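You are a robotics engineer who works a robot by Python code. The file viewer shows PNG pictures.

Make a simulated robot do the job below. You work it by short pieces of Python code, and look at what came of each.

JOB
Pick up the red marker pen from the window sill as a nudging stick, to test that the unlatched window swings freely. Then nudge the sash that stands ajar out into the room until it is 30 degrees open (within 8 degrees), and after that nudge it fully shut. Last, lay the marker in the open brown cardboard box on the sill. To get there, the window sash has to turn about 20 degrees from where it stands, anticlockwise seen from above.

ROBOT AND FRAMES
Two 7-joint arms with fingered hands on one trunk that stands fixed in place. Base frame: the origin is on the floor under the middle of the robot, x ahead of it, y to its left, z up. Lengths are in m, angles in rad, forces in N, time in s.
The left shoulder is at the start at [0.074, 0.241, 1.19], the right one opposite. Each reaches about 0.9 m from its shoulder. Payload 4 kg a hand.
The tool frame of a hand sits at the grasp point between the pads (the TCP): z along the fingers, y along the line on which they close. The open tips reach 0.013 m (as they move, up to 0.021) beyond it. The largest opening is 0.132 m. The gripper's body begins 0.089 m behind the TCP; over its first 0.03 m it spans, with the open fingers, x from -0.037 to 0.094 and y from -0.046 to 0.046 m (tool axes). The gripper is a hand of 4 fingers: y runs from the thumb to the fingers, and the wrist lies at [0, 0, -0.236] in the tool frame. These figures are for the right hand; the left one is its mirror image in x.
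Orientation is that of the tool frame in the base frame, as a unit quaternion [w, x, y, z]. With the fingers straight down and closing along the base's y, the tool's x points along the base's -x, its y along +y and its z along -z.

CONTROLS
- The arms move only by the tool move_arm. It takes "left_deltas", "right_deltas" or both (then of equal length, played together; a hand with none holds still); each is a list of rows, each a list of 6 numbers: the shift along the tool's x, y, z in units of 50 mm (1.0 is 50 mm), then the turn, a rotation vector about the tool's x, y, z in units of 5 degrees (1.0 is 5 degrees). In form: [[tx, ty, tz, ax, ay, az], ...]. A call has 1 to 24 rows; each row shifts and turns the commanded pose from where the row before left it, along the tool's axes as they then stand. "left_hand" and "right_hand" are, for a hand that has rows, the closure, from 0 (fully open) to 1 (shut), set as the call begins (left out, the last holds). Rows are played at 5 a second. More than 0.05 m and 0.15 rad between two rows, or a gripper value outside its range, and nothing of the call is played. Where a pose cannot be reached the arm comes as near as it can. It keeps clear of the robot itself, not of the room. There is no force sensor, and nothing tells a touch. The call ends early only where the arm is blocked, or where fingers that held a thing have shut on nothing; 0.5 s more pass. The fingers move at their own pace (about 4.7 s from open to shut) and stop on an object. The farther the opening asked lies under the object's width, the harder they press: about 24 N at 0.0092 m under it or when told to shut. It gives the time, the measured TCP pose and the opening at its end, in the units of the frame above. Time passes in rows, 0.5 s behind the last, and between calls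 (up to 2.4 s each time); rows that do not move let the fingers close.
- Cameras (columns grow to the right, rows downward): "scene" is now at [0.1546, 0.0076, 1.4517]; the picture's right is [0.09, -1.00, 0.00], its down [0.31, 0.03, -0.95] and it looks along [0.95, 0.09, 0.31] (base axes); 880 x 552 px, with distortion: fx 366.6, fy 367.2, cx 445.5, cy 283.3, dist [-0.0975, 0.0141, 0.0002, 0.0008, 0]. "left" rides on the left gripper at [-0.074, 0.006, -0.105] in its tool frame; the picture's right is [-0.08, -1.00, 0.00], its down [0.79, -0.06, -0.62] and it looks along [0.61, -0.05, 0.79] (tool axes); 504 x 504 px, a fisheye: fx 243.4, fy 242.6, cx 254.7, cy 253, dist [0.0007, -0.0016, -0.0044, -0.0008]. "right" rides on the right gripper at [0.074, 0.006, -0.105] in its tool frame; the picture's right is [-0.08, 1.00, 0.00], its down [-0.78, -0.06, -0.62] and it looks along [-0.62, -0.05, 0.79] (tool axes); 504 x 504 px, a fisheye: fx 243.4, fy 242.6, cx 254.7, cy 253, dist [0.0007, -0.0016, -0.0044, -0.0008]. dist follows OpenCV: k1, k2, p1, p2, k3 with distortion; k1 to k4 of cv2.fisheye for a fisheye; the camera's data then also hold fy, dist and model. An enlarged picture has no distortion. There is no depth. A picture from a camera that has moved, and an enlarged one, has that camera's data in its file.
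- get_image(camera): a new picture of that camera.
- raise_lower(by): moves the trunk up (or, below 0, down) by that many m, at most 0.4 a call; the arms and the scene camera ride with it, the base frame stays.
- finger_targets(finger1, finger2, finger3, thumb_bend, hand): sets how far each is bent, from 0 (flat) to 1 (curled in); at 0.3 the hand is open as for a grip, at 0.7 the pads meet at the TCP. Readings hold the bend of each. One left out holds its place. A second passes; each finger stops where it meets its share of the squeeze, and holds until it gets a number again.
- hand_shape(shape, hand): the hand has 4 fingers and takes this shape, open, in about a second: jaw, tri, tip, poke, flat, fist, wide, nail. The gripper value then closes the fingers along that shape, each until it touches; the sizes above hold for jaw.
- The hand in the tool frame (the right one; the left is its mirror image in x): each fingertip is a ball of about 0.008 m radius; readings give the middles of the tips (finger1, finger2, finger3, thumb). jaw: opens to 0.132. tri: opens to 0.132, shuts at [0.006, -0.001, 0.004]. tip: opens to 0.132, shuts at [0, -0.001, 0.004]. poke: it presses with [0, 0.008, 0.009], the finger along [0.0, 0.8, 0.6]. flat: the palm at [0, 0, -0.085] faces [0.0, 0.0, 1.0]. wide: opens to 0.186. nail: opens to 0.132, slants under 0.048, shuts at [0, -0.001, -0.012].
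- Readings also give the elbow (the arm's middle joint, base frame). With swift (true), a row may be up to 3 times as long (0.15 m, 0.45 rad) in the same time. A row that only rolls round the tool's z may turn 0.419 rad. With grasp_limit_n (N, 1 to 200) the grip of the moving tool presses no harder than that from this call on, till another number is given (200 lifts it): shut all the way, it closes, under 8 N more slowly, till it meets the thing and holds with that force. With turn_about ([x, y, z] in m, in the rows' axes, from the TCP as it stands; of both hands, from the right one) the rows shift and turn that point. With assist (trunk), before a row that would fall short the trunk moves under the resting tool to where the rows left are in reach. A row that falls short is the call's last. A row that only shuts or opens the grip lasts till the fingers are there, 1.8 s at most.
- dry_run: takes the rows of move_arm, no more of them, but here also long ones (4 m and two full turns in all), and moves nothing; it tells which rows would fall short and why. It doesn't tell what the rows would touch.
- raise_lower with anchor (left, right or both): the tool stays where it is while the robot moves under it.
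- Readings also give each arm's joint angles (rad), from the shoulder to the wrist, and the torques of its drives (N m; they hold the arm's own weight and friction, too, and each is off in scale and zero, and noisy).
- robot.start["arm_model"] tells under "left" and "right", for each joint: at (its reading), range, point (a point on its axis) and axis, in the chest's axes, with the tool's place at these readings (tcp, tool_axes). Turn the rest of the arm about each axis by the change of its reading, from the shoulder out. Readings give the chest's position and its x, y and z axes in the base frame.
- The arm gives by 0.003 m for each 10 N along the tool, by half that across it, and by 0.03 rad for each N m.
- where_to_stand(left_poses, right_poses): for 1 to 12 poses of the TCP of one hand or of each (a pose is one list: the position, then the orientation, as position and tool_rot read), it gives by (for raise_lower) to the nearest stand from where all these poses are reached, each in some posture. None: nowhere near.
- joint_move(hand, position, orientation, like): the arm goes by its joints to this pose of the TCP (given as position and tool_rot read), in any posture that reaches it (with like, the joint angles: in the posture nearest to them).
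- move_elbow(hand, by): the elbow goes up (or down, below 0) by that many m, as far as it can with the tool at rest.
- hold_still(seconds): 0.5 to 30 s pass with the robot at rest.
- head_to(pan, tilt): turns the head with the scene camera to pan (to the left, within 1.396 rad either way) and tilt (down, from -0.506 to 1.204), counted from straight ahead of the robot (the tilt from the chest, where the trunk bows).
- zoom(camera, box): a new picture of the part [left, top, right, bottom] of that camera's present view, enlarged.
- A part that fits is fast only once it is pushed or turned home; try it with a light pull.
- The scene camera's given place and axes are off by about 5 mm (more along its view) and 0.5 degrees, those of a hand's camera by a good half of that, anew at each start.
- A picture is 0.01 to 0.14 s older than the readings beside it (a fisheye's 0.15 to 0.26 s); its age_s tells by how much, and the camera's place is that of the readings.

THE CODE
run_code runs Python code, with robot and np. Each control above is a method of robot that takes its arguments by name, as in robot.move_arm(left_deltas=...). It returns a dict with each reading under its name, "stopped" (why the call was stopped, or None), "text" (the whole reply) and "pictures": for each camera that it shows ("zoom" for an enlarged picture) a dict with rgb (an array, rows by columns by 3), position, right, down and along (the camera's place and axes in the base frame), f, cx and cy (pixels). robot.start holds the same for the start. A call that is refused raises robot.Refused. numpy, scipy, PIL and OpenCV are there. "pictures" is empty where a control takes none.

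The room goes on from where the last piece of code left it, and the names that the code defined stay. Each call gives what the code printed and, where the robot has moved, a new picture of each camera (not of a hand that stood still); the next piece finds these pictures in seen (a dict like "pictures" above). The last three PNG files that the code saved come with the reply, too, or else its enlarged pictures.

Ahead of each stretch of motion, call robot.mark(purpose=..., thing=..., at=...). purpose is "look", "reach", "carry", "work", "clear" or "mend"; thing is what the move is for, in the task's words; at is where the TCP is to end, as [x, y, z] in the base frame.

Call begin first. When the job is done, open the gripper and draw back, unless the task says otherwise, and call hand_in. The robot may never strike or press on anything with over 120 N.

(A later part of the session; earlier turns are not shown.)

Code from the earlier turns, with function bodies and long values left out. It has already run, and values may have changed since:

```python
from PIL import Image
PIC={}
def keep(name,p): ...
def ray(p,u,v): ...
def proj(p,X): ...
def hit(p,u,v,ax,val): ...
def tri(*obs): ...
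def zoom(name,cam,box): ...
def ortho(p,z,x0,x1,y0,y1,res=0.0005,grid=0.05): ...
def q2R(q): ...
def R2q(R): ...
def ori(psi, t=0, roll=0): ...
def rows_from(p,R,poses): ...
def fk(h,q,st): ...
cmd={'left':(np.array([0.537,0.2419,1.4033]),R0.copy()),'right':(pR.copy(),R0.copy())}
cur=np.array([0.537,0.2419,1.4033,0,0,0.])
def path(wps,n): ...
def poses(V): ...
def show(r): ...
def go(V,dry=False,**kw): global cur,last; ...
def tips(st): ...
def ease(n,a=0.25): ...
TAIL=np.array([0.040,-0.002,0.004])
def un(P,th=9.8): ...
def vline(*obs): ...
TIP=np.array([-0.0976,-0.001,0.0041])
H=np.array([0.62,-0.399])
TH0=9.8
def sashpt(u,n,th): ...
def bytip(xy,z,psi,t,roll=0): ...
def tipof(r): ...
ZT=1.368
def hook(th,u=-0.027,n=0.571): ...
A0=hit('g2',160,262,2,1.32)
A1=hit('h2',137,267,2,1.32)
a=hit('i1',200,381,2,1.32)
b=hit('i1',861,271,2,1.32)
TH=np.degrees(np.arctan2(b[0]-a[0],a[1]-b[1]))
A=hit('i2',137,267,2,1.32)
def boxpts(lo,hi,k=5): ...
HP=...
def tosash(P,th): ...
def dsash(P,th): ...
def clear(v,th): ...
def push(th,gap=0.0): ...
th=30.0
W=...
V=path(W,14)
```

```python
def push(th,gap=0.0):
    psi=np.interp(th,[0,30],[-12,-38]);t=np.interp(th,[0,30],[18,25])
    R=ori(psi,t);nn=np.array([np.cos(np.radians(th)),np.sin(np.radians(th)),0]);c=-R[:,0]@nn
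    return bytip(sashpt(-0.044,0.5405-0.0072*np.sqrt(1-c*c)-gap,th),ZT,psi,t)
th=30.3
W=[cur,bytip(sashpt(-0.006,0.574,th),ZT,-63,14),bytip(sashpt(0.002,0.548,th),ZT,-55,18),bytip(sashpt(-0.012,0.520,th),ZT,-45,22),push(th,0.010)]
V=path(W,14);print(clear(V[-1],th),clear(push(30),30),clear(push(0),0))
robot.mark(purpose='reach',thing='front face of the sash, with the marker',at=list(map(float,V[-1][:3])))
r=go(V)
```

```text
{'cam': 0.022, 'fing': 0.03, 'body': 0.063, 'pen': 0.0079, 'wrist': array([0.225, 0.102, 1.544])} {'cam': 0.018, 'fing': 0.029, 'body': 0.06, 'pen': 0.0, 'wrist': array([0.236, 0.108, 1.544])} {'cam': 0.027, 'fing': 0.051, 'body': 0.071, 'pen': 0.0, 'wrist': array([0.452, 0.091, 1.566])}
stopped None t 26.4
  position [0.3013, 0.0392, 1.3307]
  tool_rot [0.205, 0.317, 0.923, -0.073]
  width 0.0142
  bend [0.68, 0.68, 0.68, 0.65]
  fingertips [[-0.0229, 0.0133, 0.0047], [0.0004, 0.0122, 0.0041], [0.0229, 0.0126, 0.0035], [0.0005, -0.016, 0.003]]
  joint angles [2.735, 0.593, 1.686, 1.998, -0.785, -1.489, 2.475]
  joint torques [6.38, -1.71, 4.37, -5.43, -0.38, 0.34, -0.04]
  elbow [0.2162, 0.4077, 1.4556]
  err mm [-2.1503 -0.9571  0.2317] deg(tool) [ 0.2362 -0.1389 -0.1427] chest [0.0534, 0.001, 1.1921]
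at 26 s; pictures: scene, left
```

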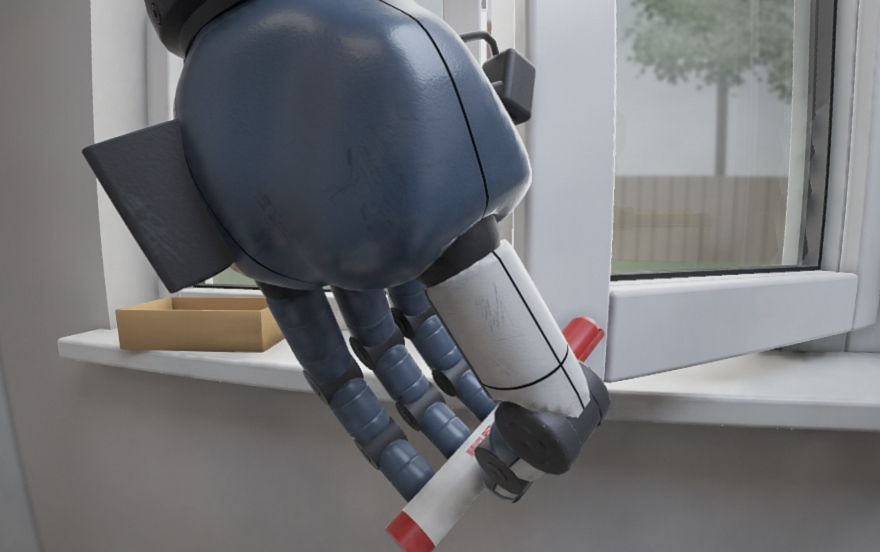

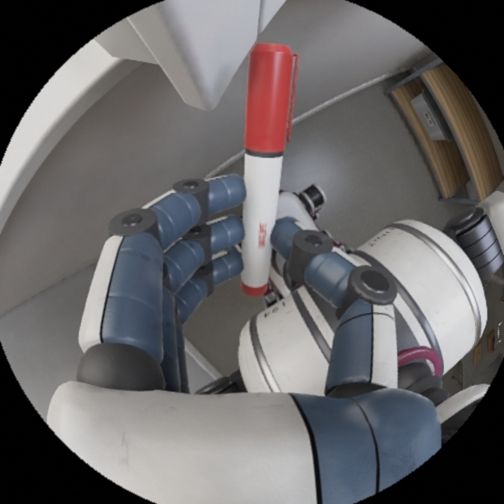

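```python
robot.mark(purpose='work',thing='nudge the sash fully shut with the marker',at=list(map(float,push(0)[:3])))
g0=np.degrees(0.010/0.453)
def pushx(t): return push(min(t,30.3),max(0,np.radians(t-30.3)*0.453))
r=go([pushx(30.3+g0+(3.0-30.3-g0)*e) for e in ease(24,0.3)])
zoom('j2','left',[120,0,380,150])
zoom('j1','scene',[400,230,880,400])
```

```text
stopped None t 31.5
  position [0.4991, 0.0785, 1.3406]
  tool_rot [0.164, 0.126, 0.978, -0.02]
  width 0.0141
  bend [0.68, 0.68, 0.68, 0.65]
  fingertips [[-0.0228, 0.0125, 0.0044], [0.0004, 0.0122, 0.0041], [0.0229, 0.0126, 0.0035], [0.0005, -0.016, 0.003]]
  joint angles [2.583, 0.419, 1.417, 1.461, -0.998, -1.656, 2.375]
  joint torques [12.86, -0.53, 6.01, -4.45, -0.3, 0.19, -0.06]
  elbow [0.276, 0.3537, 1.4456]
  err mm [-0.993  -0.8919  0.0083] deg(tool) [-0.1    -0.3224  0.0989] chest [0.0533, 0.0009, 1.1919]
j2 (504, 504, 3) {'position': array([0.5359, 0.0761, 1.464 ]), 'right': array([-0.1803, -0.9832,  0.0266]), 'down': array([-0.9276,  0.1789,  0.3279]), 'along': array([-0.3271,  0.0344, -0.9443]), 'f': 117.5, 'cx': 251.8, 'cy': 251.8, 'age_s': 0.172}
j1 (548, 880, 3) {'position': array([0.1677, 0.0193, 1.4122]), 'right': array([ 0.2003, -0.9797,  0.0001]), 'down': array([-0.1168, -0.024 , -0.9929]), 'along': array([ 0.9727,  0.1989, -0.1192]), 'f': 587.8, 'cx': 73.8, 'cy': 215.2, 'age_s': 0.043}
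at 32 s; pictures: scene, left, j2.png, j1.png
```

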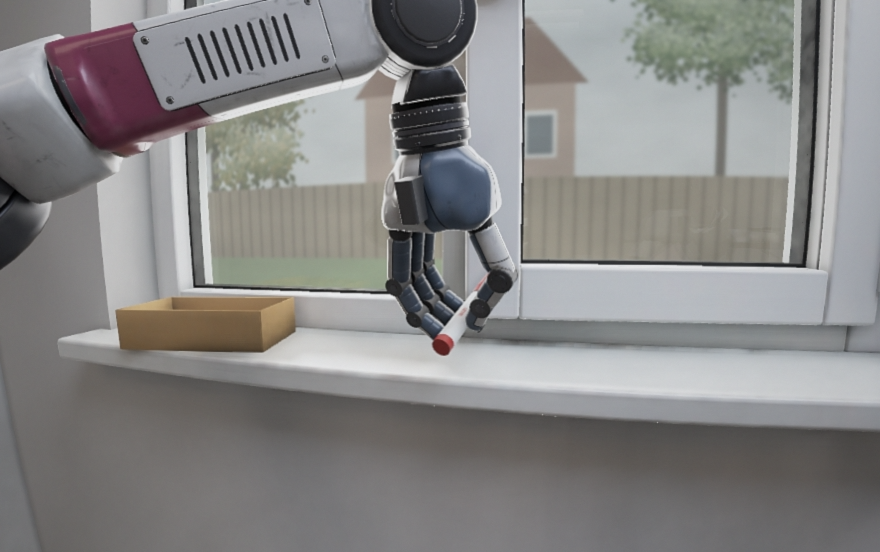

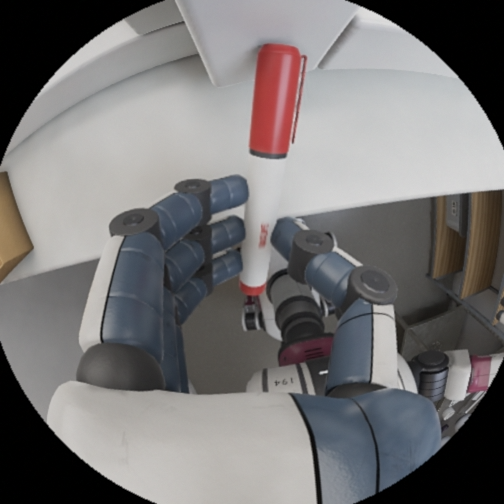

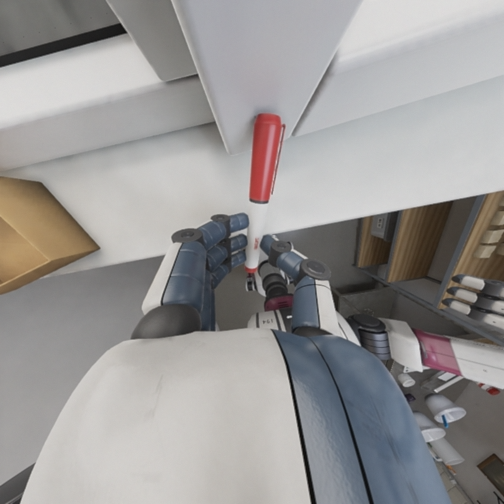

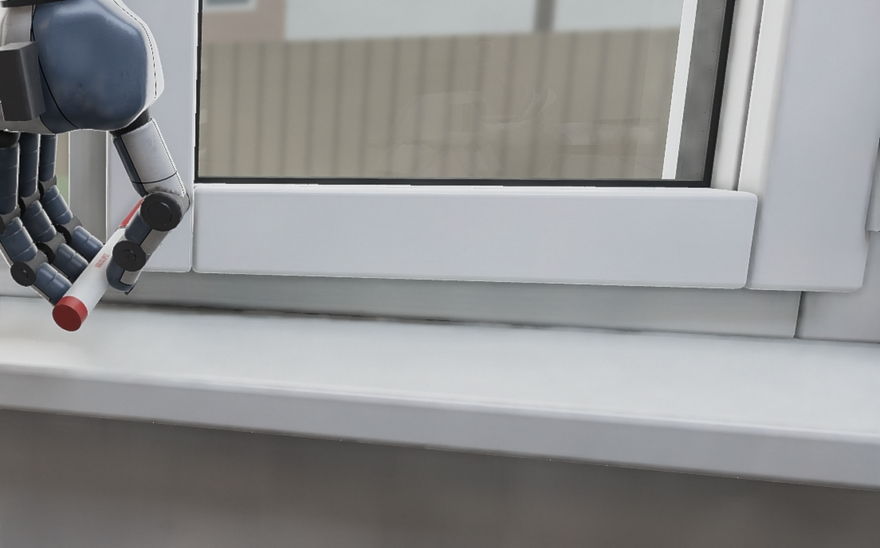

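```python
a=hit('j1',192,272,2,1.32);b=hit('j1',860,291,2,1.32);print(a,b,'angle',np.degrees(np.arctan2(b[0]-a[0],a[1]-b[1])))
print('corner',hit('j2',228,154,2,1.32),'mullion foot',hit('j2',180,78,2,1.332),'frame foot',hit('j2',100,148,2,1.281),'tip',tipof(r))
r=go([push(3.0+(-0.4-3.0)*e) for e in ease(10,0.4)]);print(tipof(r))
zoom('k2','left',[150,10,300,130])
zoom('k1','scene',[400,230,880,400])
```

```text
[0.597  0.0191 1.32  ] [ 0.625  -0.3966  1.32  ] angle 3.848318582188126
corner [0.5926 0.0861 1.32  ] mullion foot [0.6414 0.1099 1.332 ] frame foot [0.6405 0.2415 1.281 ] tip [0.5894 0.0538 1.3685]
stopped None t 33.9
  position [0.5241, 0.075, 1.3422]
  tool_rot [0.159, 0.106, 0.981, -0.017]
  width 0.0149
  bend [0.68, 0.68, 0.68, 0.65]
  fingertips [[-0.0219, 0.0135, 0.0041], [0.0004, 0.0122, 0.0041], [0.0228, 0.0125, 0.0042], [0.0005, -0.016, 0.003]]
  joint angles [2.564, 0.358, 1.381, 1.344, -1.005, -1.665, 2.346]
  joint torques [12.92, 1.07, 5.45, -4.93, -1.11, 1.14, 0.03]
  elbow [0.2841, 0.334, 1.4436]
  err mm [-2.0927 -1.2731  0.4607] deg(tool) [ 0.0841 -0.4107  0.3206] chest [0.0536, 0.0003, 1.1911]
[0.6156 0.054  1.3691]
k2 (504, 504, 3) {'position': array([0.5625, 0.0719, 1.4658]), 'right': array([-0.1388, -0.99  ,  0.025 ]), 'down': array([-0.9311,  0.1391,  0.3374]), 'along': array([-0.3374,  0.0236, -0.9411]), 'f': 400.9, 'cx': 347.8, 'cy': 727.8, 'age_s': 0.172}
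k1 (548, 880, 3) {'position': array([0.167 , 0.0194, 1.4123]), 'right': array([ 0.2004, -0.9797,  0.0003]), 'down': array([-0.1163, -0.0241, -0.9929]), 'along': array([ 0.9728,  0.1989, -0.1187]), 'f': 587.8, 'cx': 73.8, 'cy': 215.2, 'age_s': 0.043}
at 34 s; pictures: scene, left, k2.png, k1.png
```

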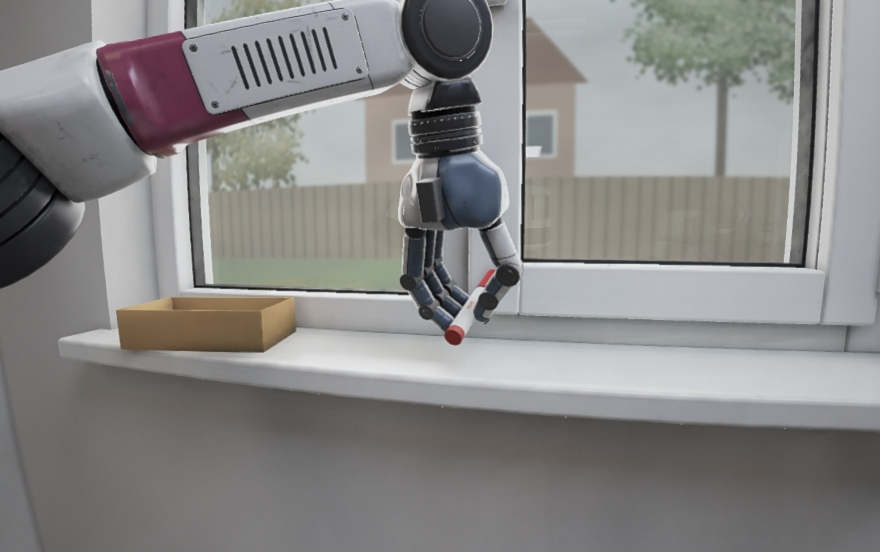

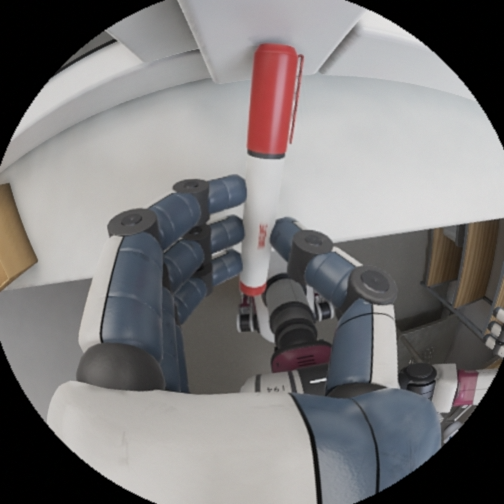

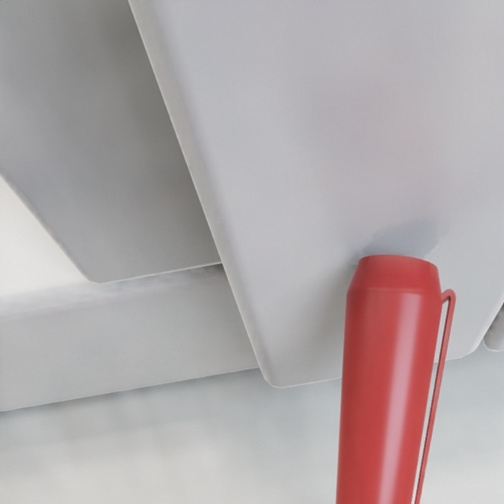

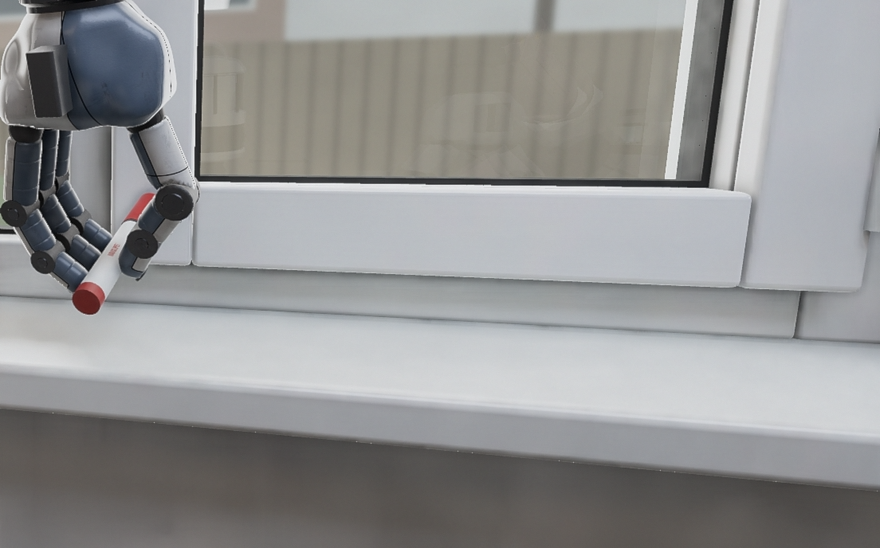

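```python
a=hit('k1',192,265,2,1.32);b=hit('k1',858,292,2,1.32);print(a,b,'sash angle',np.degrees(np.arctan2(b[0]-a[0],a[1]-b[1])))
a=hit('k1',200,307,2,1.281);b=hit('k1',795,338,2,1.281);print(a,b,'frame angle',np.degrees(np.arctan2(b[0]-a[0],a[1]-b[1])))
print('sash foot',hit('k2',280,388,2,1.32),hit('k2',465,358,2,1.32),'mullion foot',hit('k2',100,282,2,1.332),hit('k2',220,264,2,1.332),'frame foot',hit('k2',0,411,2,1.281),hit('k2',258,369,2,1.281))
print('ray through left edge',ray('k2',128,0),ray('k2',266,382))
zoom('k3','left',[100,0,220,100])
zoom('k4','scene',[505,290,880,370])
```

```text
[0.6237 0.0193 1.32  ] [ 0.6229 -0.3942  1.32  ] sash angle -0.11672126369971697
[0.6456 0.0121 1.281 ] [ 0.6484 -0.3869  1.281 ] frame angle 0.40252676446278646
sash foot [0.6188 0.0806 1.32  ] [0.6188 0.0257 1.32  ] mullion foot [0.6412 0.1202 1.332 ] [0.6408 0.0897 1.332 ] frame foot [0.6405 0.188  1.281 ] [0.6405 0.0898 1.281 ]
ray through left edge (array([0.5625, 0.0719, 1.4658]), array([ 0.6665,  0.1464, -0.731 ])) (array([0.5625, 0.0719, 1.4658]), array([ 0.3697,  0.079 , -0.9258]))
k3 (504, 504, 3) {'position': array([0.5625, 0.0719, 1.4658]), 'right': array([-0.1388, -0.99  ,  0.025 ]), 'down': array([-0.9311,  0.1391,  0.3374]), 'along': array([-0.3374,  0.0236, -0.9411]), 'f': 254.8, 'cx': 546.3, 'cy': 546.3, 'age_s': 0.172}
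k4 (548, 880, 3) {'position': array([0.167 , 0.0194, 1.4123]), 'right': array([ 0.2004, -0.9797,  0.0003]), 'down': array([-0.1163, -0.0241, -0.9929]), 'along': array([ 0.9728,  0.1989, -0.1187]), 'f': 730.9, 'cx': -119.0, 'cy': 168.0, 'age_s': 0.043}
at 34 s; pictures: k3.png, k4.png
```

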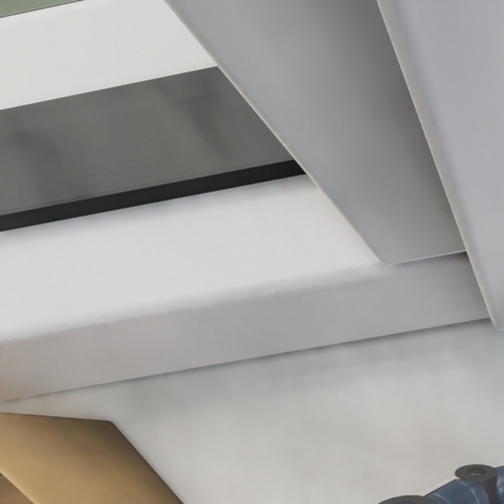

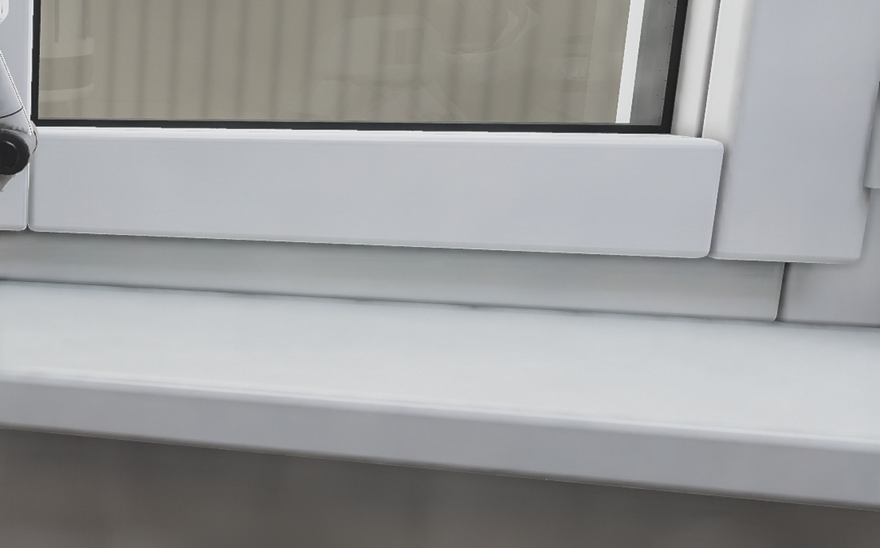

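```python
pe=np.array([0.5174,0.1969,1.2935]);Re=q2R([0.0,-0.131,0.991,0.0]);bias=np.array([0.0045,-0.0025,0.001])
def intool(u,v,x):
    o,d=ray('e1',u,v);o=Re.T@(o-bias-pe);d=Re.T@d;return o+d*(x-o[0])/d[0]
for nm,u,v,x in [('f PIP c',204,103,0.033),('f PIP outer',156,103,0.033),('f DIP c',287,269,0.033),('f DIP outer',245,269,0.033),('f mid back top',192,150,0.025),('f mid back low',238,247,0.025),('th PIP c',711,63,0.012),('th PIP outer',767,63,0.012),('th DIP c',607,201,0.011),('th DIP outer',656,201,0.011),('th back top',725,122,0),('th back low',670,195,0),('pen tail',449,367,0.040),('th nail',580,335,0),('f nail',392,381,0.023)]:
    print(nm,intool(u,v,x))
B={'FR':np.array([0.5254,0.3152]),'BR':np.array([0.6216,0.3344]),'BL':np.array([0.5803,0.5184]),'FL':np.array([0.484,0.4978])}
print([np.linalg.norm(B[a]-B[b]) for a,b in (('FR','BR'),('FL','BL'),('FR','FL'),('BR','BL'))],sum(B.values())/4,np.degrees(np.arctan2(*(B['FR']+B['BR']-B['FL']-B['BL'])[::-1])))
zoom('k5','scene',[220,280,310,360])
```

```text
f PIP c [ 0.033   0.0435 -0.0412]
f PIP outer [ 0.033   0.052  -0.0413]
f DIP c [ 0.033   0.0301 -0.0099]
f DIP outer [ 0.033   0.0376 -0.01  ]
f mid back top [ 0.025   0.0489 -0.0306]
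f mid back low [ 0.025   0.0413 -0.0119]
th PIP c [ 0.012  -0.0464 -0.0433]
th PIP outer [ 0.012  -0.0573 -0.0432]
th DIP c [ 0.011  -0.0255 -0.0158]
th DIP outer [ 0.011  -0.0351 -0.0156]
th back top [ 0.     -0.048  -0.0288]
th back low [ 0.     -0.0367 -0.0138]
pen tail [ 0.04   -0.0003  0.0069]
th nail [ 0.     -0.0179  0.0151]
f nail [0.023  0.0143 0.0156]
[np.float64(0.0980972986376282), np.float64(0.09847867789526832), np.float64(0.18723439854898463), np.float64(0.18857807401710305)] [0.5528 0.4164] -77.28763740259126
k5 (548, 880, 3) {'position': array([0.167 , 0.0194, 1.4123]), 'right': array([ 0.2004, -0.9797,  0.0003]), 'down': array([-0.1163, -0.0241, -0.9929]), 'along': array([ 0.9728,  0.1989, -0.1187]), 'f': 2408.4, 'cx': 1665.7, 'cy': 22.8, 'age_s': 0.043}
at 34 s; pictures: k5.png
```

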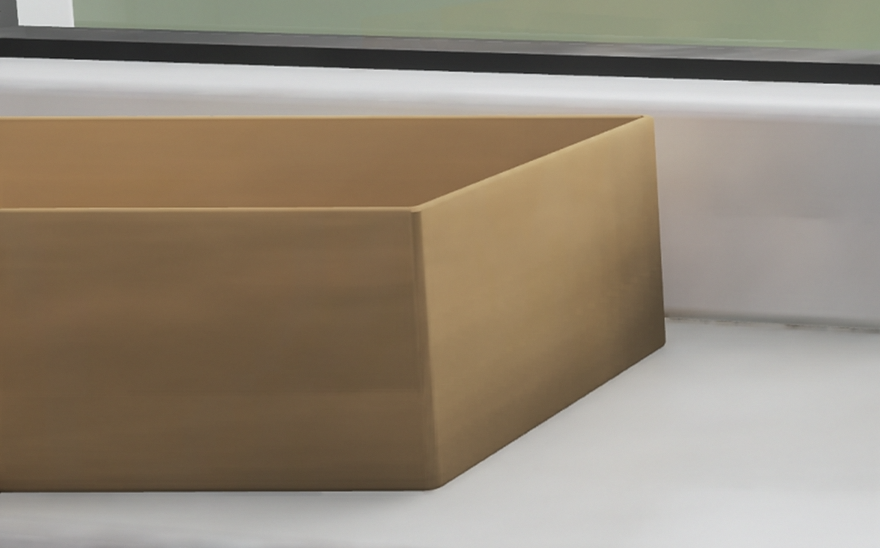

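```python
hd=np.array([np.cos(np.radians(-77.3)),np.sin(np.radians(-77.3))]);sd=np.array([-hd[1],hd[0]])
BC=np.array([0.5505,0.417]);tc=BC-0.029*hd-0.002*sd
W=[cur,[0.507,0.092,1.348,-15,17,0],[0.512,0.25,1.368,-48,6,6],[tc[0],tc[1],1.364,-77.3,-4,10]]
V=path(W,20)
for v in V[::2]:
    R=ori(*v[3:]);print(v,v[:3]+R@TIP,v[:3]+R@TAIL)
d=robot.dry_run(left_deltas=rows_from(*cmd['left'],poses(list(V)+[np.array([tc[0],tc[1],1.335,-77.3,-7,3]),np.array([tc[0],tc[1],1.32,-77.3,-8,0]),np.array([tc[0],tc[1],1.308,-77.3,-9,0])])));print(d['text'])
if 'every row is in reach' in d['text']:
    robot.mark(purpose='carry',thing='red marker pen into the brown cardboard box',at=[float(tc[0]),float(tc[1]),1.308])
    r=go(V)
```

```text
[  0.5238   0.0778   1.3424 -12.2764  17.9079   0.    ] [0.6156 0.0568 1.3685] [0.4874 0.0836 1.3263]
[  0.5073   0.0905   1.3476 -14.7014  17.0995   0.    ] [0.5984 0.0655 1.3724] [0.4709 0.0979 1.332 ]
[  0.5074   0.124    1.3549 -21.6976  14.7729   0.6755] [0.5957 0.0879 1.3758] [0.4717 0.1361 1.3408]
[  0.5088   0.1748   1.3628 -32.8308  11.0734   2.8916] [0.5895 0.1217 1.3775] [0.4755 0.1941 1.3511]
[  0.511    0.2285   1.3675 -43.9988   7.346    5.2894] [0.5805 0.1604 1.3758] [0.4817 0.2545 1.3582]
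[  0.5141   0.2794   1.368  -53.0746   4.2846   6.7743] [0.5724 0.201  1.3711] [0.4891 0.3101 1.3608]
[  0.5202   0.3299   1.3677 -61.3356   1.4831   8.0004] [0.5667 0.244  1.366 ] [0.4999 0.3642 1.3624]
[  0.5289   0.3808   1.3668 -68.9297  -1.1089   9.0442] [0.5637 0.2897 1.3607] [0.5133 0.4177 1.3633]
[  0.5372   0.4217   1.3652 -74.4434  -3.0077   9.7072] [0.563  0.328  1.3559] [0.5252 0.4601 1.3631]
[  0.5416   0.4423   1.3642 -76.9918  -3.8926   9.9706] [0.5632 0.3476 1.3533] [0.5313 0.4812 1.3626]
every row is in reach
left fingertips at the last pose, as now bent (base frame): [[0.56, 0.426, 1.3], [0.554, 0.448, 1.304], [0.55, 0.47, 1.308], [0.526, 0.441, 1.305]]
stopped None t 38.3
  position [0.5426, 0.4448, 1.364]
  tool_rot [0.026, 0.625, 0.775, 0.09]
  width 0.014
  bend [0.67, 0.68, 0.68, 0.65]
  fingertips [[-0.0234, 0.0131, 0.0045], [0.0004, 0.0129, 0.0041], [0.0237, 0.0122, 0.0038], [0.0005, -0.016, 0.003]]
  joint angles [2.658, 0.674, 1.005, 0.911, -1.192, -1.979, 0.314]
  joint torques [13.36, -7.17, 5.64, -1.4, -0.07, 0.23, 0.06]
  elbow [0.2441, 0.4357, 1.4185]
  err mm [ 0.4266 -0.0508  0.    ] deg(tool) [0.0622 0.1193 0.1315] chest [0.0542, 0.0004, 1.1914]
at 38 s; pictures: scene, left
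```

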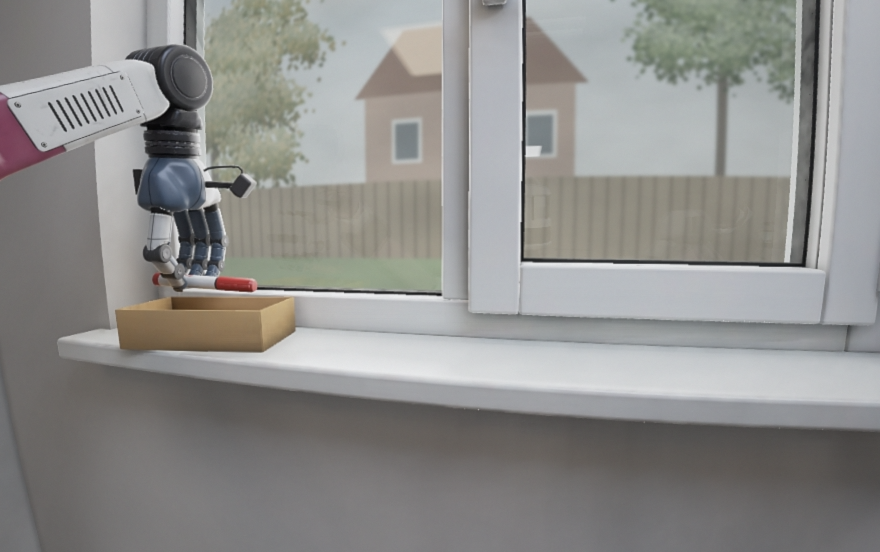

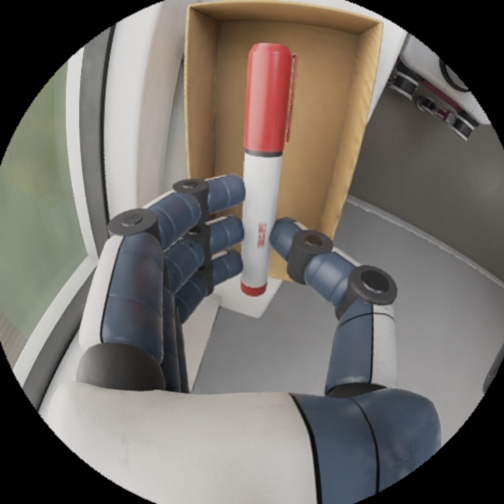

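```python
for c in seen: PIC['m_'+c]=seen[c]
stM=r
zoom('m1','scene',[105,225,305,360])
zoom('m2','left',[165,0,400,295])
Image.fromarray(ortho('m2',1.331,0.46,0.65,0.29,0.54,0.0003,0.02)).save('o2.png')
print(proj('m2',tips(r)),proj('m1',tips(r)))
```

```text
m1 (548, 880, 3) {'position': array([0.1679, 0.0194, 1.4121]), 'right': array([ 0.2003, -0.9797,  0.0002]), 'down': array([-0.1169, -0.0241, -0.9929]), 'along': array([ 0.9727,  0.1989, -0.1193]), 'f': 1355.0, 'cx': 1397.1, 'cy': 236.8, 'age_s': 0.044}
m2 (504, 504, 3) {'position': array([0.5483, 0.3615, 1.4625]), 'right': array([-0.9439, -0.2796, -0.1759]), 'down': array([-0.3245,  0.686 ,  0.6513]), 'along': array([-0.0615,  0.6718, -0.7382]), 'f': 178.0, 'cx': 122.2, 'cy': 381.4, 'age_s': 0.172}
[[104.353  340.3333]
 [104.0007 370.3717]
 [104.3479 394.0309]
 [142.7834 373.8425]] [[476.611  224.8339]
 [406.1952 219.0702]
 [335.9371 214.0581]
 [343.6284 240.3319]]
at 38 s; pictures: m1.png, m2.png, o2.png
```

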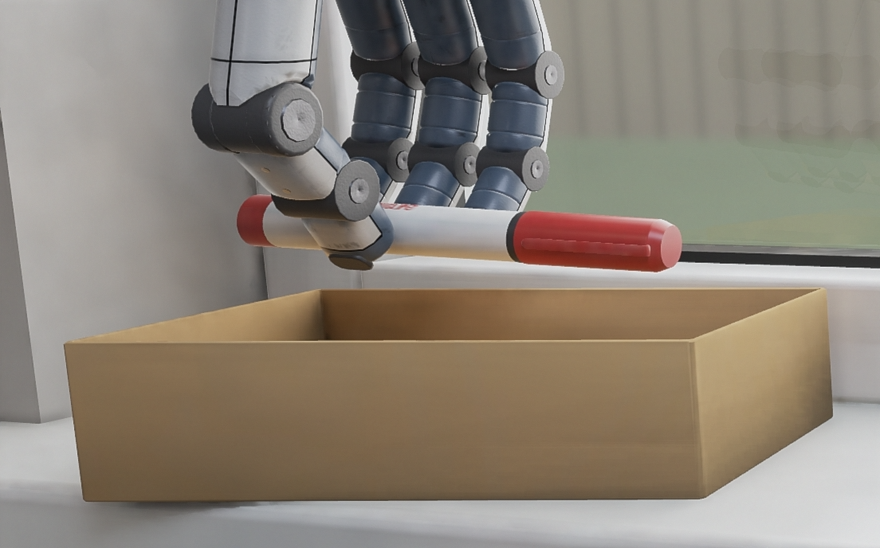

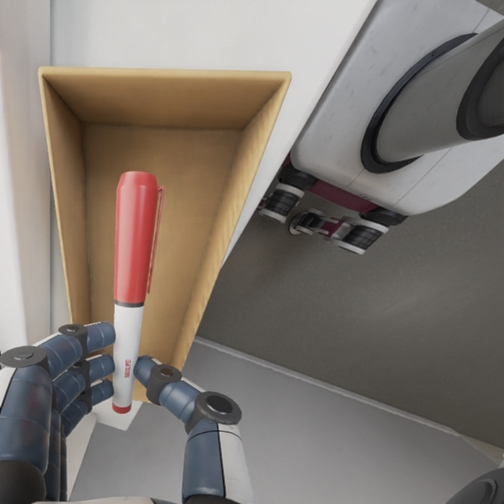

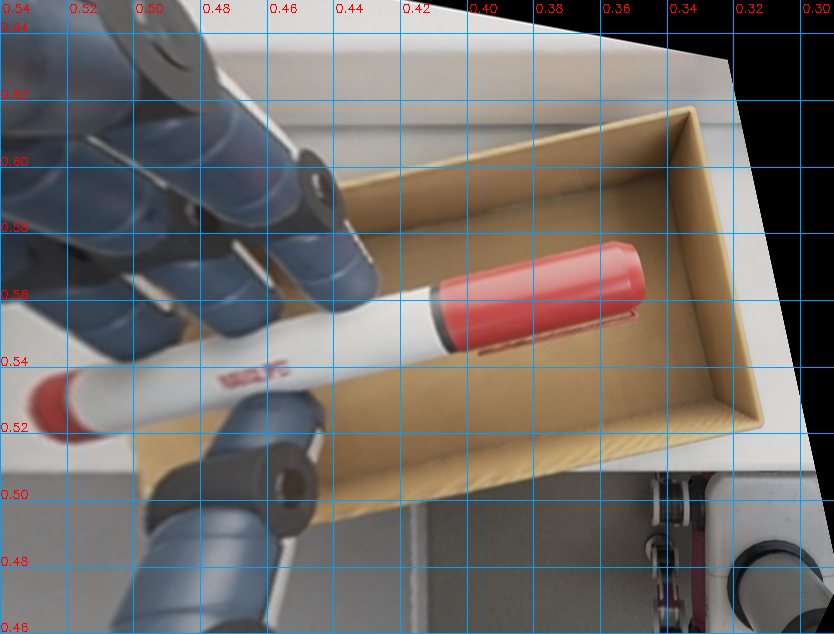

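```python
p=np.array(r['left_position']);R=q2R(r['left_tool_rot'])
X,e=tri(('m1',671,246),('m2',138,173));print('tip',X,e,R.T@(X-p))
X,e=tri(('m1',518,236),('m2',129,301));print('ring',X,e,R.T@(X-p))
V=path([cur,[0.5412,0.444,1.335,-77.3,-6.5,3],[0.541,0.444,1.32,-77.3,-7.7,0.4],[0.541,0.444,1.308,-77.3,-8.5,0]],12)
r=go(V)
zoom('n1','scene',[105,225,305,360])
zoom('n2','left',[90,150,420,340])
```

```text
tip [0.5647 0.3508 1.3544] [0.0005651763753505172, 0.0005651763753504044] [-0.097   0.0006  0.0028]
ring [0.5523 0.398  1.3577] [0.001434673418238315, 0.0014346734182384441] [-0.0481 -0.0012  0.0026]
stopped None t 41.1
  position [0.5424, 0.4442, 1.3096]
  tool_rot [-0.056, 0.624, 0.778, 0.044]
  width 0.0142
  bend [0.67, 0.68, 0.68, 0.65]
  fingertips [[-0.0234, 0.0131, 0.0045], [0.0002, 0.0121, 0.0033], [0.0237, 0.0122, 0.0038], [0.0005, -0.016, 0.003]]
  joint angles [2.655, 0.6, 0.702, 0.944, -0.998, -1.934, 0.274]
  joint torques [13.39, -6.43, 5.4, -3.3, 0.04, -0.12, 0.04]
  elbow [0.2547, 0.4181, 1.4241]
  err mm [1.4 0.2 1.6] deg(tool) [ 0.0579 -0.3313  0.1675] chest [0.0527, 0.0001, 1.1917]
n1 (548, 880, 3) {'position': array([0.1671, 0.0192, 1.4133]), 'right': array([ 0.2003, -0.9797,  0.0001]), 'down': array([-0.1168, -0.0239, -0.9929]), 'along': array([ 0.9727,  0.1989, -0.1192]), 'f': 1355.0, 'cx': 1397.1, 'cy': 236.8, 'age_s': 0.044}
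n2 (504, 504, 3) {'position': array([0.5667, 0.3587, 1.4024]), 'right': array([-0.9565, -0.2913, -0.0122]), 'down': array([-0.2097,  0.6582,  0.723 ]), 'along': array([-0.2026,  0.6942, -0.6907]), 'f': 288.2, 'cx': 251.2, 'cy': 265.6, 'age_s': 0.172}
at 41 s; pictures: scene, left, n1.png, n2.png
```

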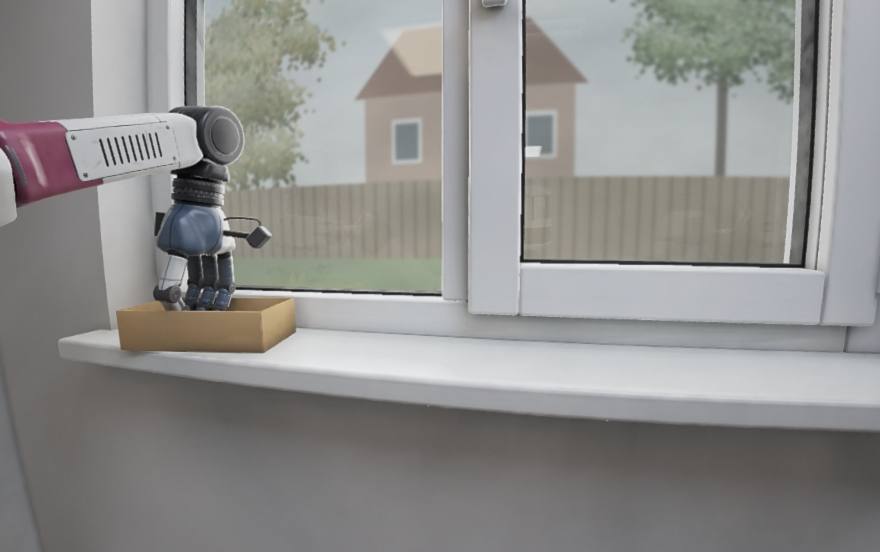

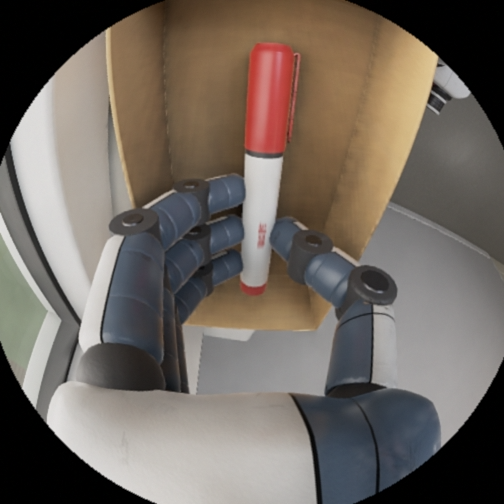

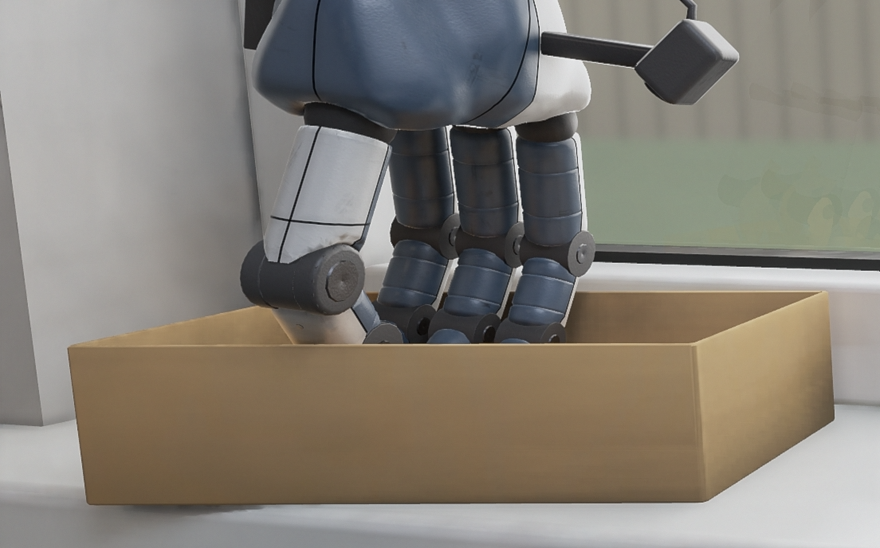

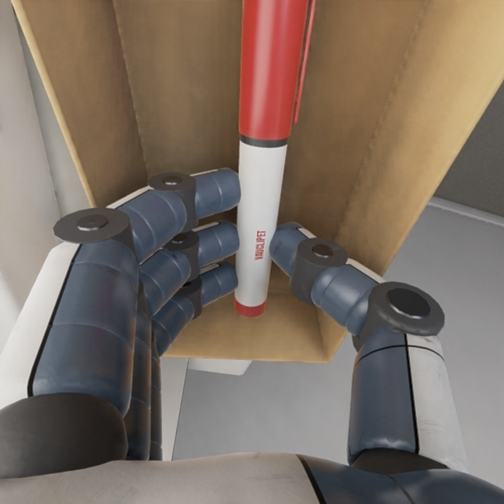

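```python
p=np.array(r['left_position']);R=q2R(r['left_tool_rot'])
for nm,uv in [('back rim',(18,0)),('back rim',(97,207)),('front rim',(504,50)),('front rim',(392,278)),('front-left corner',(329,361))]:
    print(nm,R.T@(hit('n2',*uv,2,1.331)-p))
def it(u,v,x):
    o,d=ray('n2',u,v);o=R.T@(o-p);d=R.T@d;return o+d*(x-o[0])/d[0]
for nm,u,v,x in [('f1 PIP c',92,223,-0.033),('f1 PIP out',54,228,-0.033),('f1 DIP c',171,181,-0.033),('f1 DIP out',147,182,-0.033),('th PIP c',408,301,-0.012),('th PIP out',445,318,-0.012),('th DIP c',322,250,-0.011),('th DIP out',347,259,-0.011),('th back',381,277,0),('th back',352,260,0)]:
    X=it(u,v,x);print(nm,X,'z',(p+R@X)[2])
for nm,a,b in [('f1 PIP',(582,254),(92,223)),('th PIP',(340,281),(408,301))]:
    X,e=tri(('n1',*a),('n2',*b));print(nm,X,R.T@(X-p),e)
print('floor z', [hit('n2',*uv,2,z) for uv in [(92,0),(435,0)] for z in (1.283,)])
```

```text
back rim [-0.0769  0.0484 -0.0327]
back rim [-0.0318  0.048  -0.0263]
front rim [-0.0769 -0.0452 -0.0326]
front rim [-0.009  -0.0525 -0.0228]
front-left corner [ 0.0596 -0.0477 -0.013 ]
f1 PIP c [-0.033   0.0444 -0.0373] z 1.3417719432479571
f1 PIP out [-0.033   0.0523 -0.0409] z 1.3453613115226
f1 DIP c [-0.033   0.0305 -0.0057] z 1.3105130570275898
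f1 DIP out [-0.033   0.0382 -0.0081] z 1.3128921058863836
th PIP c [-0.012  -0.0507 -0.0379] z 1.3455075341677218
th PIP out [-0.012  -0.0595 -0.0445] z 1.3520705378868756
th DIP c [-0.011  -0.028  -0.0103] z 1.3182991904487957
th DIP out [-0.011  -0.0368 -0.0154] z 1.3232972732852608
th back [ 0.     -0.0557 -0.0114] z 1.320986165168709
th back [ 0.     -0.0462 -0.0005] z 1.3101470812305238
f1 PIP [0.5914 0.4117 1.3474] [-0.0365  0.0407 -0.0435] [0.0003324468216598464, 0.00033244682165943854]
th PIP [0.5007 0.4132 1.3501] [-0.0152 -0.0475 -0.043 ] [0.0012210123990909366, 0.0012210123990909257]
floor z [array([0.6126, 0.3807, 1.283 ]), array([0.5125, 0.3501, 1.283 ])]
at 41 s; pictures: none, as the robot has not moved
```

```python
robot.mark(purpose='clear',thing='red marker pen, let go in the box',at=[0.41,0.37,1.38])
v=cur.copy();v[0]-=0.001;v[2]-=0.001
r=go([v]*4,left_hand=0.833)
```

```text
stopped None t 42.4
  position [0.5405, 0.4438, 1.308]
  tool_rot [-0.056, 0.625, 0.777, 0.045]
  width 0.0203
  bend [0.66, 0.65, 0.65, 0.63]
  fingertips [[-0.0224, 0.0158, 0.0037], [0.0001, 0.0165, 0.0051], [0.0232, 0.0167, 0.005], [0.0002, -0.0181, 0.0021]]
  joint angles [2.66, 0.606, 0.7, 0.958, -0.998, -1.929, 0.279]
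  joint torques [12.67, -7.36, 5.33, -3.1, 0.02, -0.1, 0.02]
  elbow [0.2533, 0.4211, 1.4241]
  err mm [ 0.5 -0.2  1. ] deg(tool) [-0.0433 -0.2586  0.3216] chest [0.0528, 0.0001, 1.1917]
at 42 s; pictures: scene, left
```

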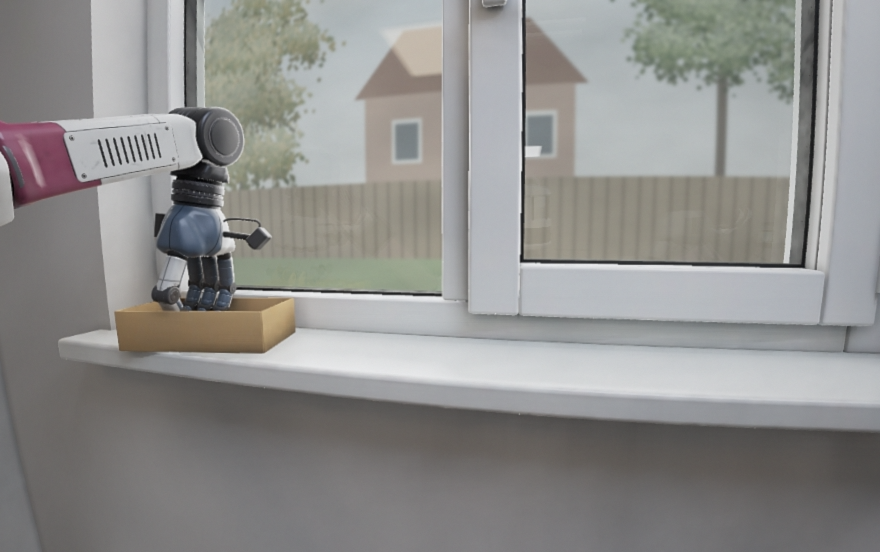

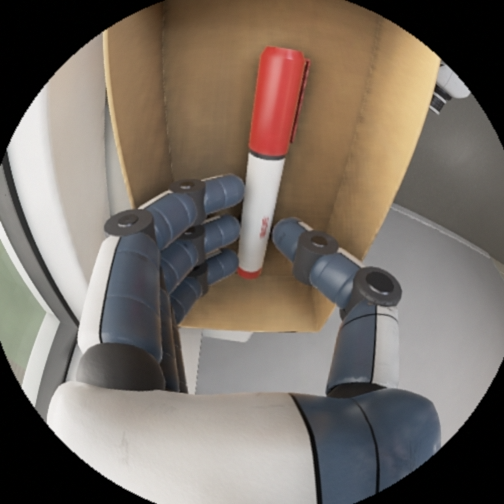

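```python
V=path([cur,[0.5405,0.444,1.32,-77.3,-7.7,0.4],[0.5405,0.444,1.337,-77.3,-6.5,3.5],[0.537,0.442,1.364,-77.3,-4,11]],9)
r=go(V)
zoom('p1','scene',[105,225,305,360])
zoom('p2','left',[165,0,400,295])
```

```text
stopped None t 44.8
  position [0.5358, 0.4417, 1.3641]
  tool_rot [0.033, 0.623, 0.775, 0.095]
  width 0.0217
  bend [0.63, 0.64, 0.64, 0.64]
  fingertips [[-0.0229, 0.0192, 0.0054], [0.0002, 0.0173, 0.0053], [0.0232, 0.0186, 0.0054], [0.0, -0.0193, 0.004]]
  joint angles [2.789, 0.634, 0.719, 0.979, -0.993, -1.857, 0.295]
  joint torques [11.5, -8.28, 5.49, -3.19, -0.03, 0.11, -0.04]
  elbow [0.2186, 0.4295, 1.4416]
  err mm [-1.2 -0.3  0.1] deg(tool) [ 0.1104 -0.1238 -0.1038] chest [0.0529, 0.0001, 1.1916]
p1 (548, 880, 3) {'position': array([0.1673, 0.0192, 1.4132]), 'right': array([ 0.2003, -0.9797,  0.    ]), 'down': array([-0.117 , -0.0239, -0.9928]), 'along': array([ 0.9727,  0.1989, -0.1194]), 'f': 1355.0, 'cx': 1397.1, 'cy': 236.8, 'age_s': 0.03}
p2 (504, 504, 3) {'position': array([0.5409, 0.3589, 1.4634]), 'right': array([-0.9392, -0.2845, -0.1922]), 'down': array([-0.3392,  0.6832,  0.6466]), 'along': array([-0.0527,  0.6725, -0.7382]), 'f': 178.0, 'cx': 122.2, 'cy': 381.4, 'age_s': 0.192}
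at 45 s; pictures: scene, left, p1.png, p2.png
```

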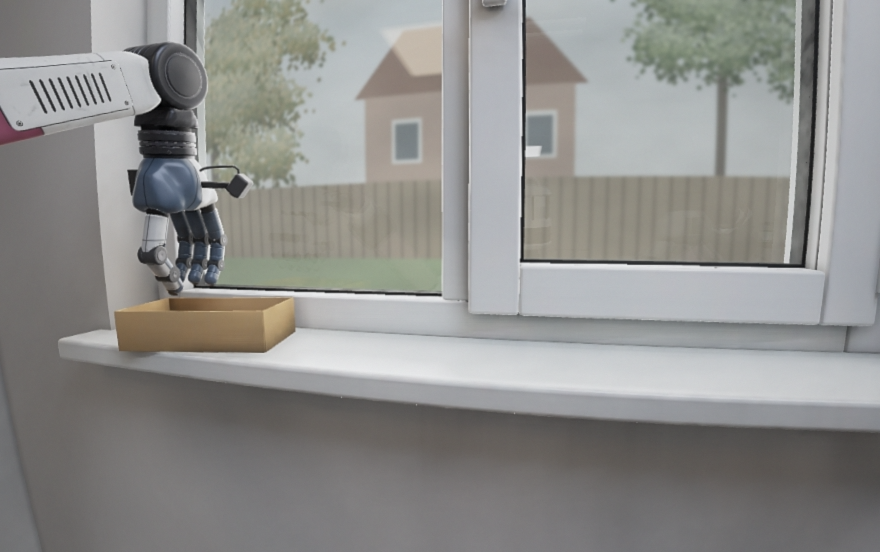

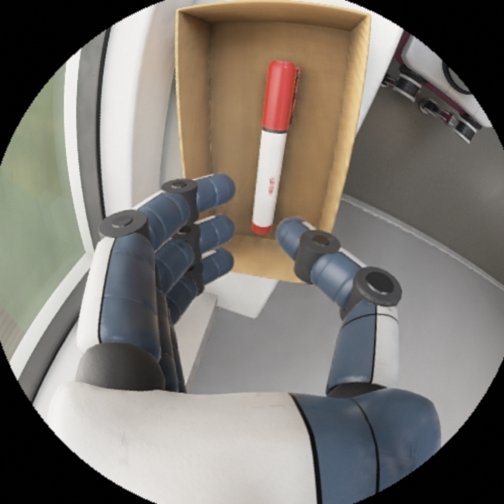

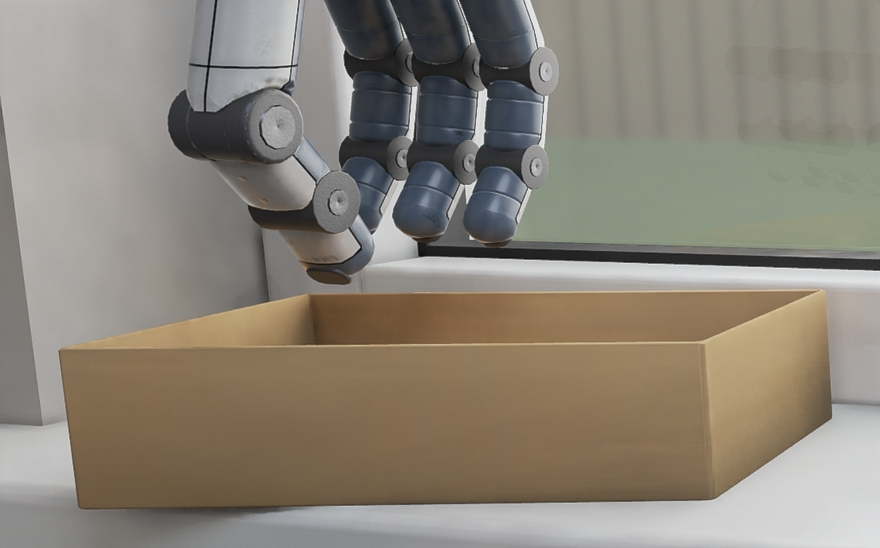

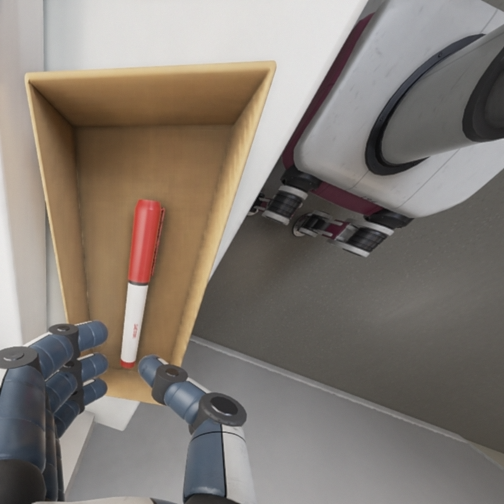

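```python
a0,b0=hit('m2',39,68,2,1.331),hit('m2',291,72,2,1.331);a1,b1=hit('p2',25,74,2,1.331),hit('p2',275,61,2,1.331)
print('box corners moved',a1-a0,b1-b0,'turn',np.degrees(np.arctan2(*(a1-b1)[1::-1])-np.arctan2(*(a0-b0)[1::-1])))
V=path([cur,[0.50,0.425,1.382,-77.3,0,16],[0.39,0.36,1.39,-77.3,5,20]],18)
d=robot.dry_run(left_deltas=rows_from(*cmd['left'],poses(V)));print(d['text'])
if 'every row is in reach' in d['text']:
    robot.mark(purpose='clear',thing='left hand away from the box and the window',at=[0.39,0.36,1.39])
    r=go(V,left_hand=0.0)
    zoom('q1','scene',[400,230,880,400])
    zoom('q2','scene',[105,225,305,360])
```

```text
box corners moved [0.0024 0.0003 0.    ] [ 0.002  -0.0032  0.    ] turn 1.9784080050714123
every row is in reach
left fingertips at the last pose, as now bent (base frame): [[0.414, 0.341, 1.394], [0.408, 0.363, 1.391], [0.404, 0.386, 1.39], [0.373, 0.354, 1.379]]
stopped None t 48.9
  position [0.39, 0.3584, 1.3907]
  tool_rot [0.14, 0.608, 0.774, 0.11]
  width 0.1317
  bend [0.3, 0.3, 0.3, 0.29]
  fingertips [[-0.023, 0.0736, 0.0048], [0.0002, 0.074, 0.0048], [0.0234, 0.0741, 0.0057], [0.0001, -0.0761, 0.0037]]
  joint angles [2.962, 0.997, 1.243, 1.637, -1.026, -2.007, 0.916]
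  joint torques [6.22, -8.69, 5.46, -2.73, -0.13, 0.3, -0.04]
  elbow [0.1404, 0.5133, 1.3895]
  err mm [ 0.  -1.6  0.7] deg(tool) [ 0.0152  0.2834 -0.0673] chest [0.0532, 0.0001, 1.1912]
q1 (548, 880, 3) {'position': array([0.1677, 0.0192, 1.4127]), 'right': array([ 0.2003, -0.9797,  0.    ]), 'down': array([-0.117 , -0.0239, -0.9928]), 'along': array([ 0.9727,  0.1989, -0.1195]), 'f': 587.8, 'cx': 73.8, 'cy': 215.2, 'age_s': 0.027}
q2 (548, 880, 3) {'position': array([0.1677, 0.0192, 1.4127]), 'right': array([ 0.2003, -0.9797,  0.    ]), 'down': array([-0.117 , -0.0239, -0.9928]), 'along': array([ 0.9727,  0.1989, -0.1195]), 'f': 1355.0, 'cx': 1397.1, 'cy': 236.8, 'age_s': 0.027}
at 49 s; pictures: scene, left, q1.png, q2.png
```

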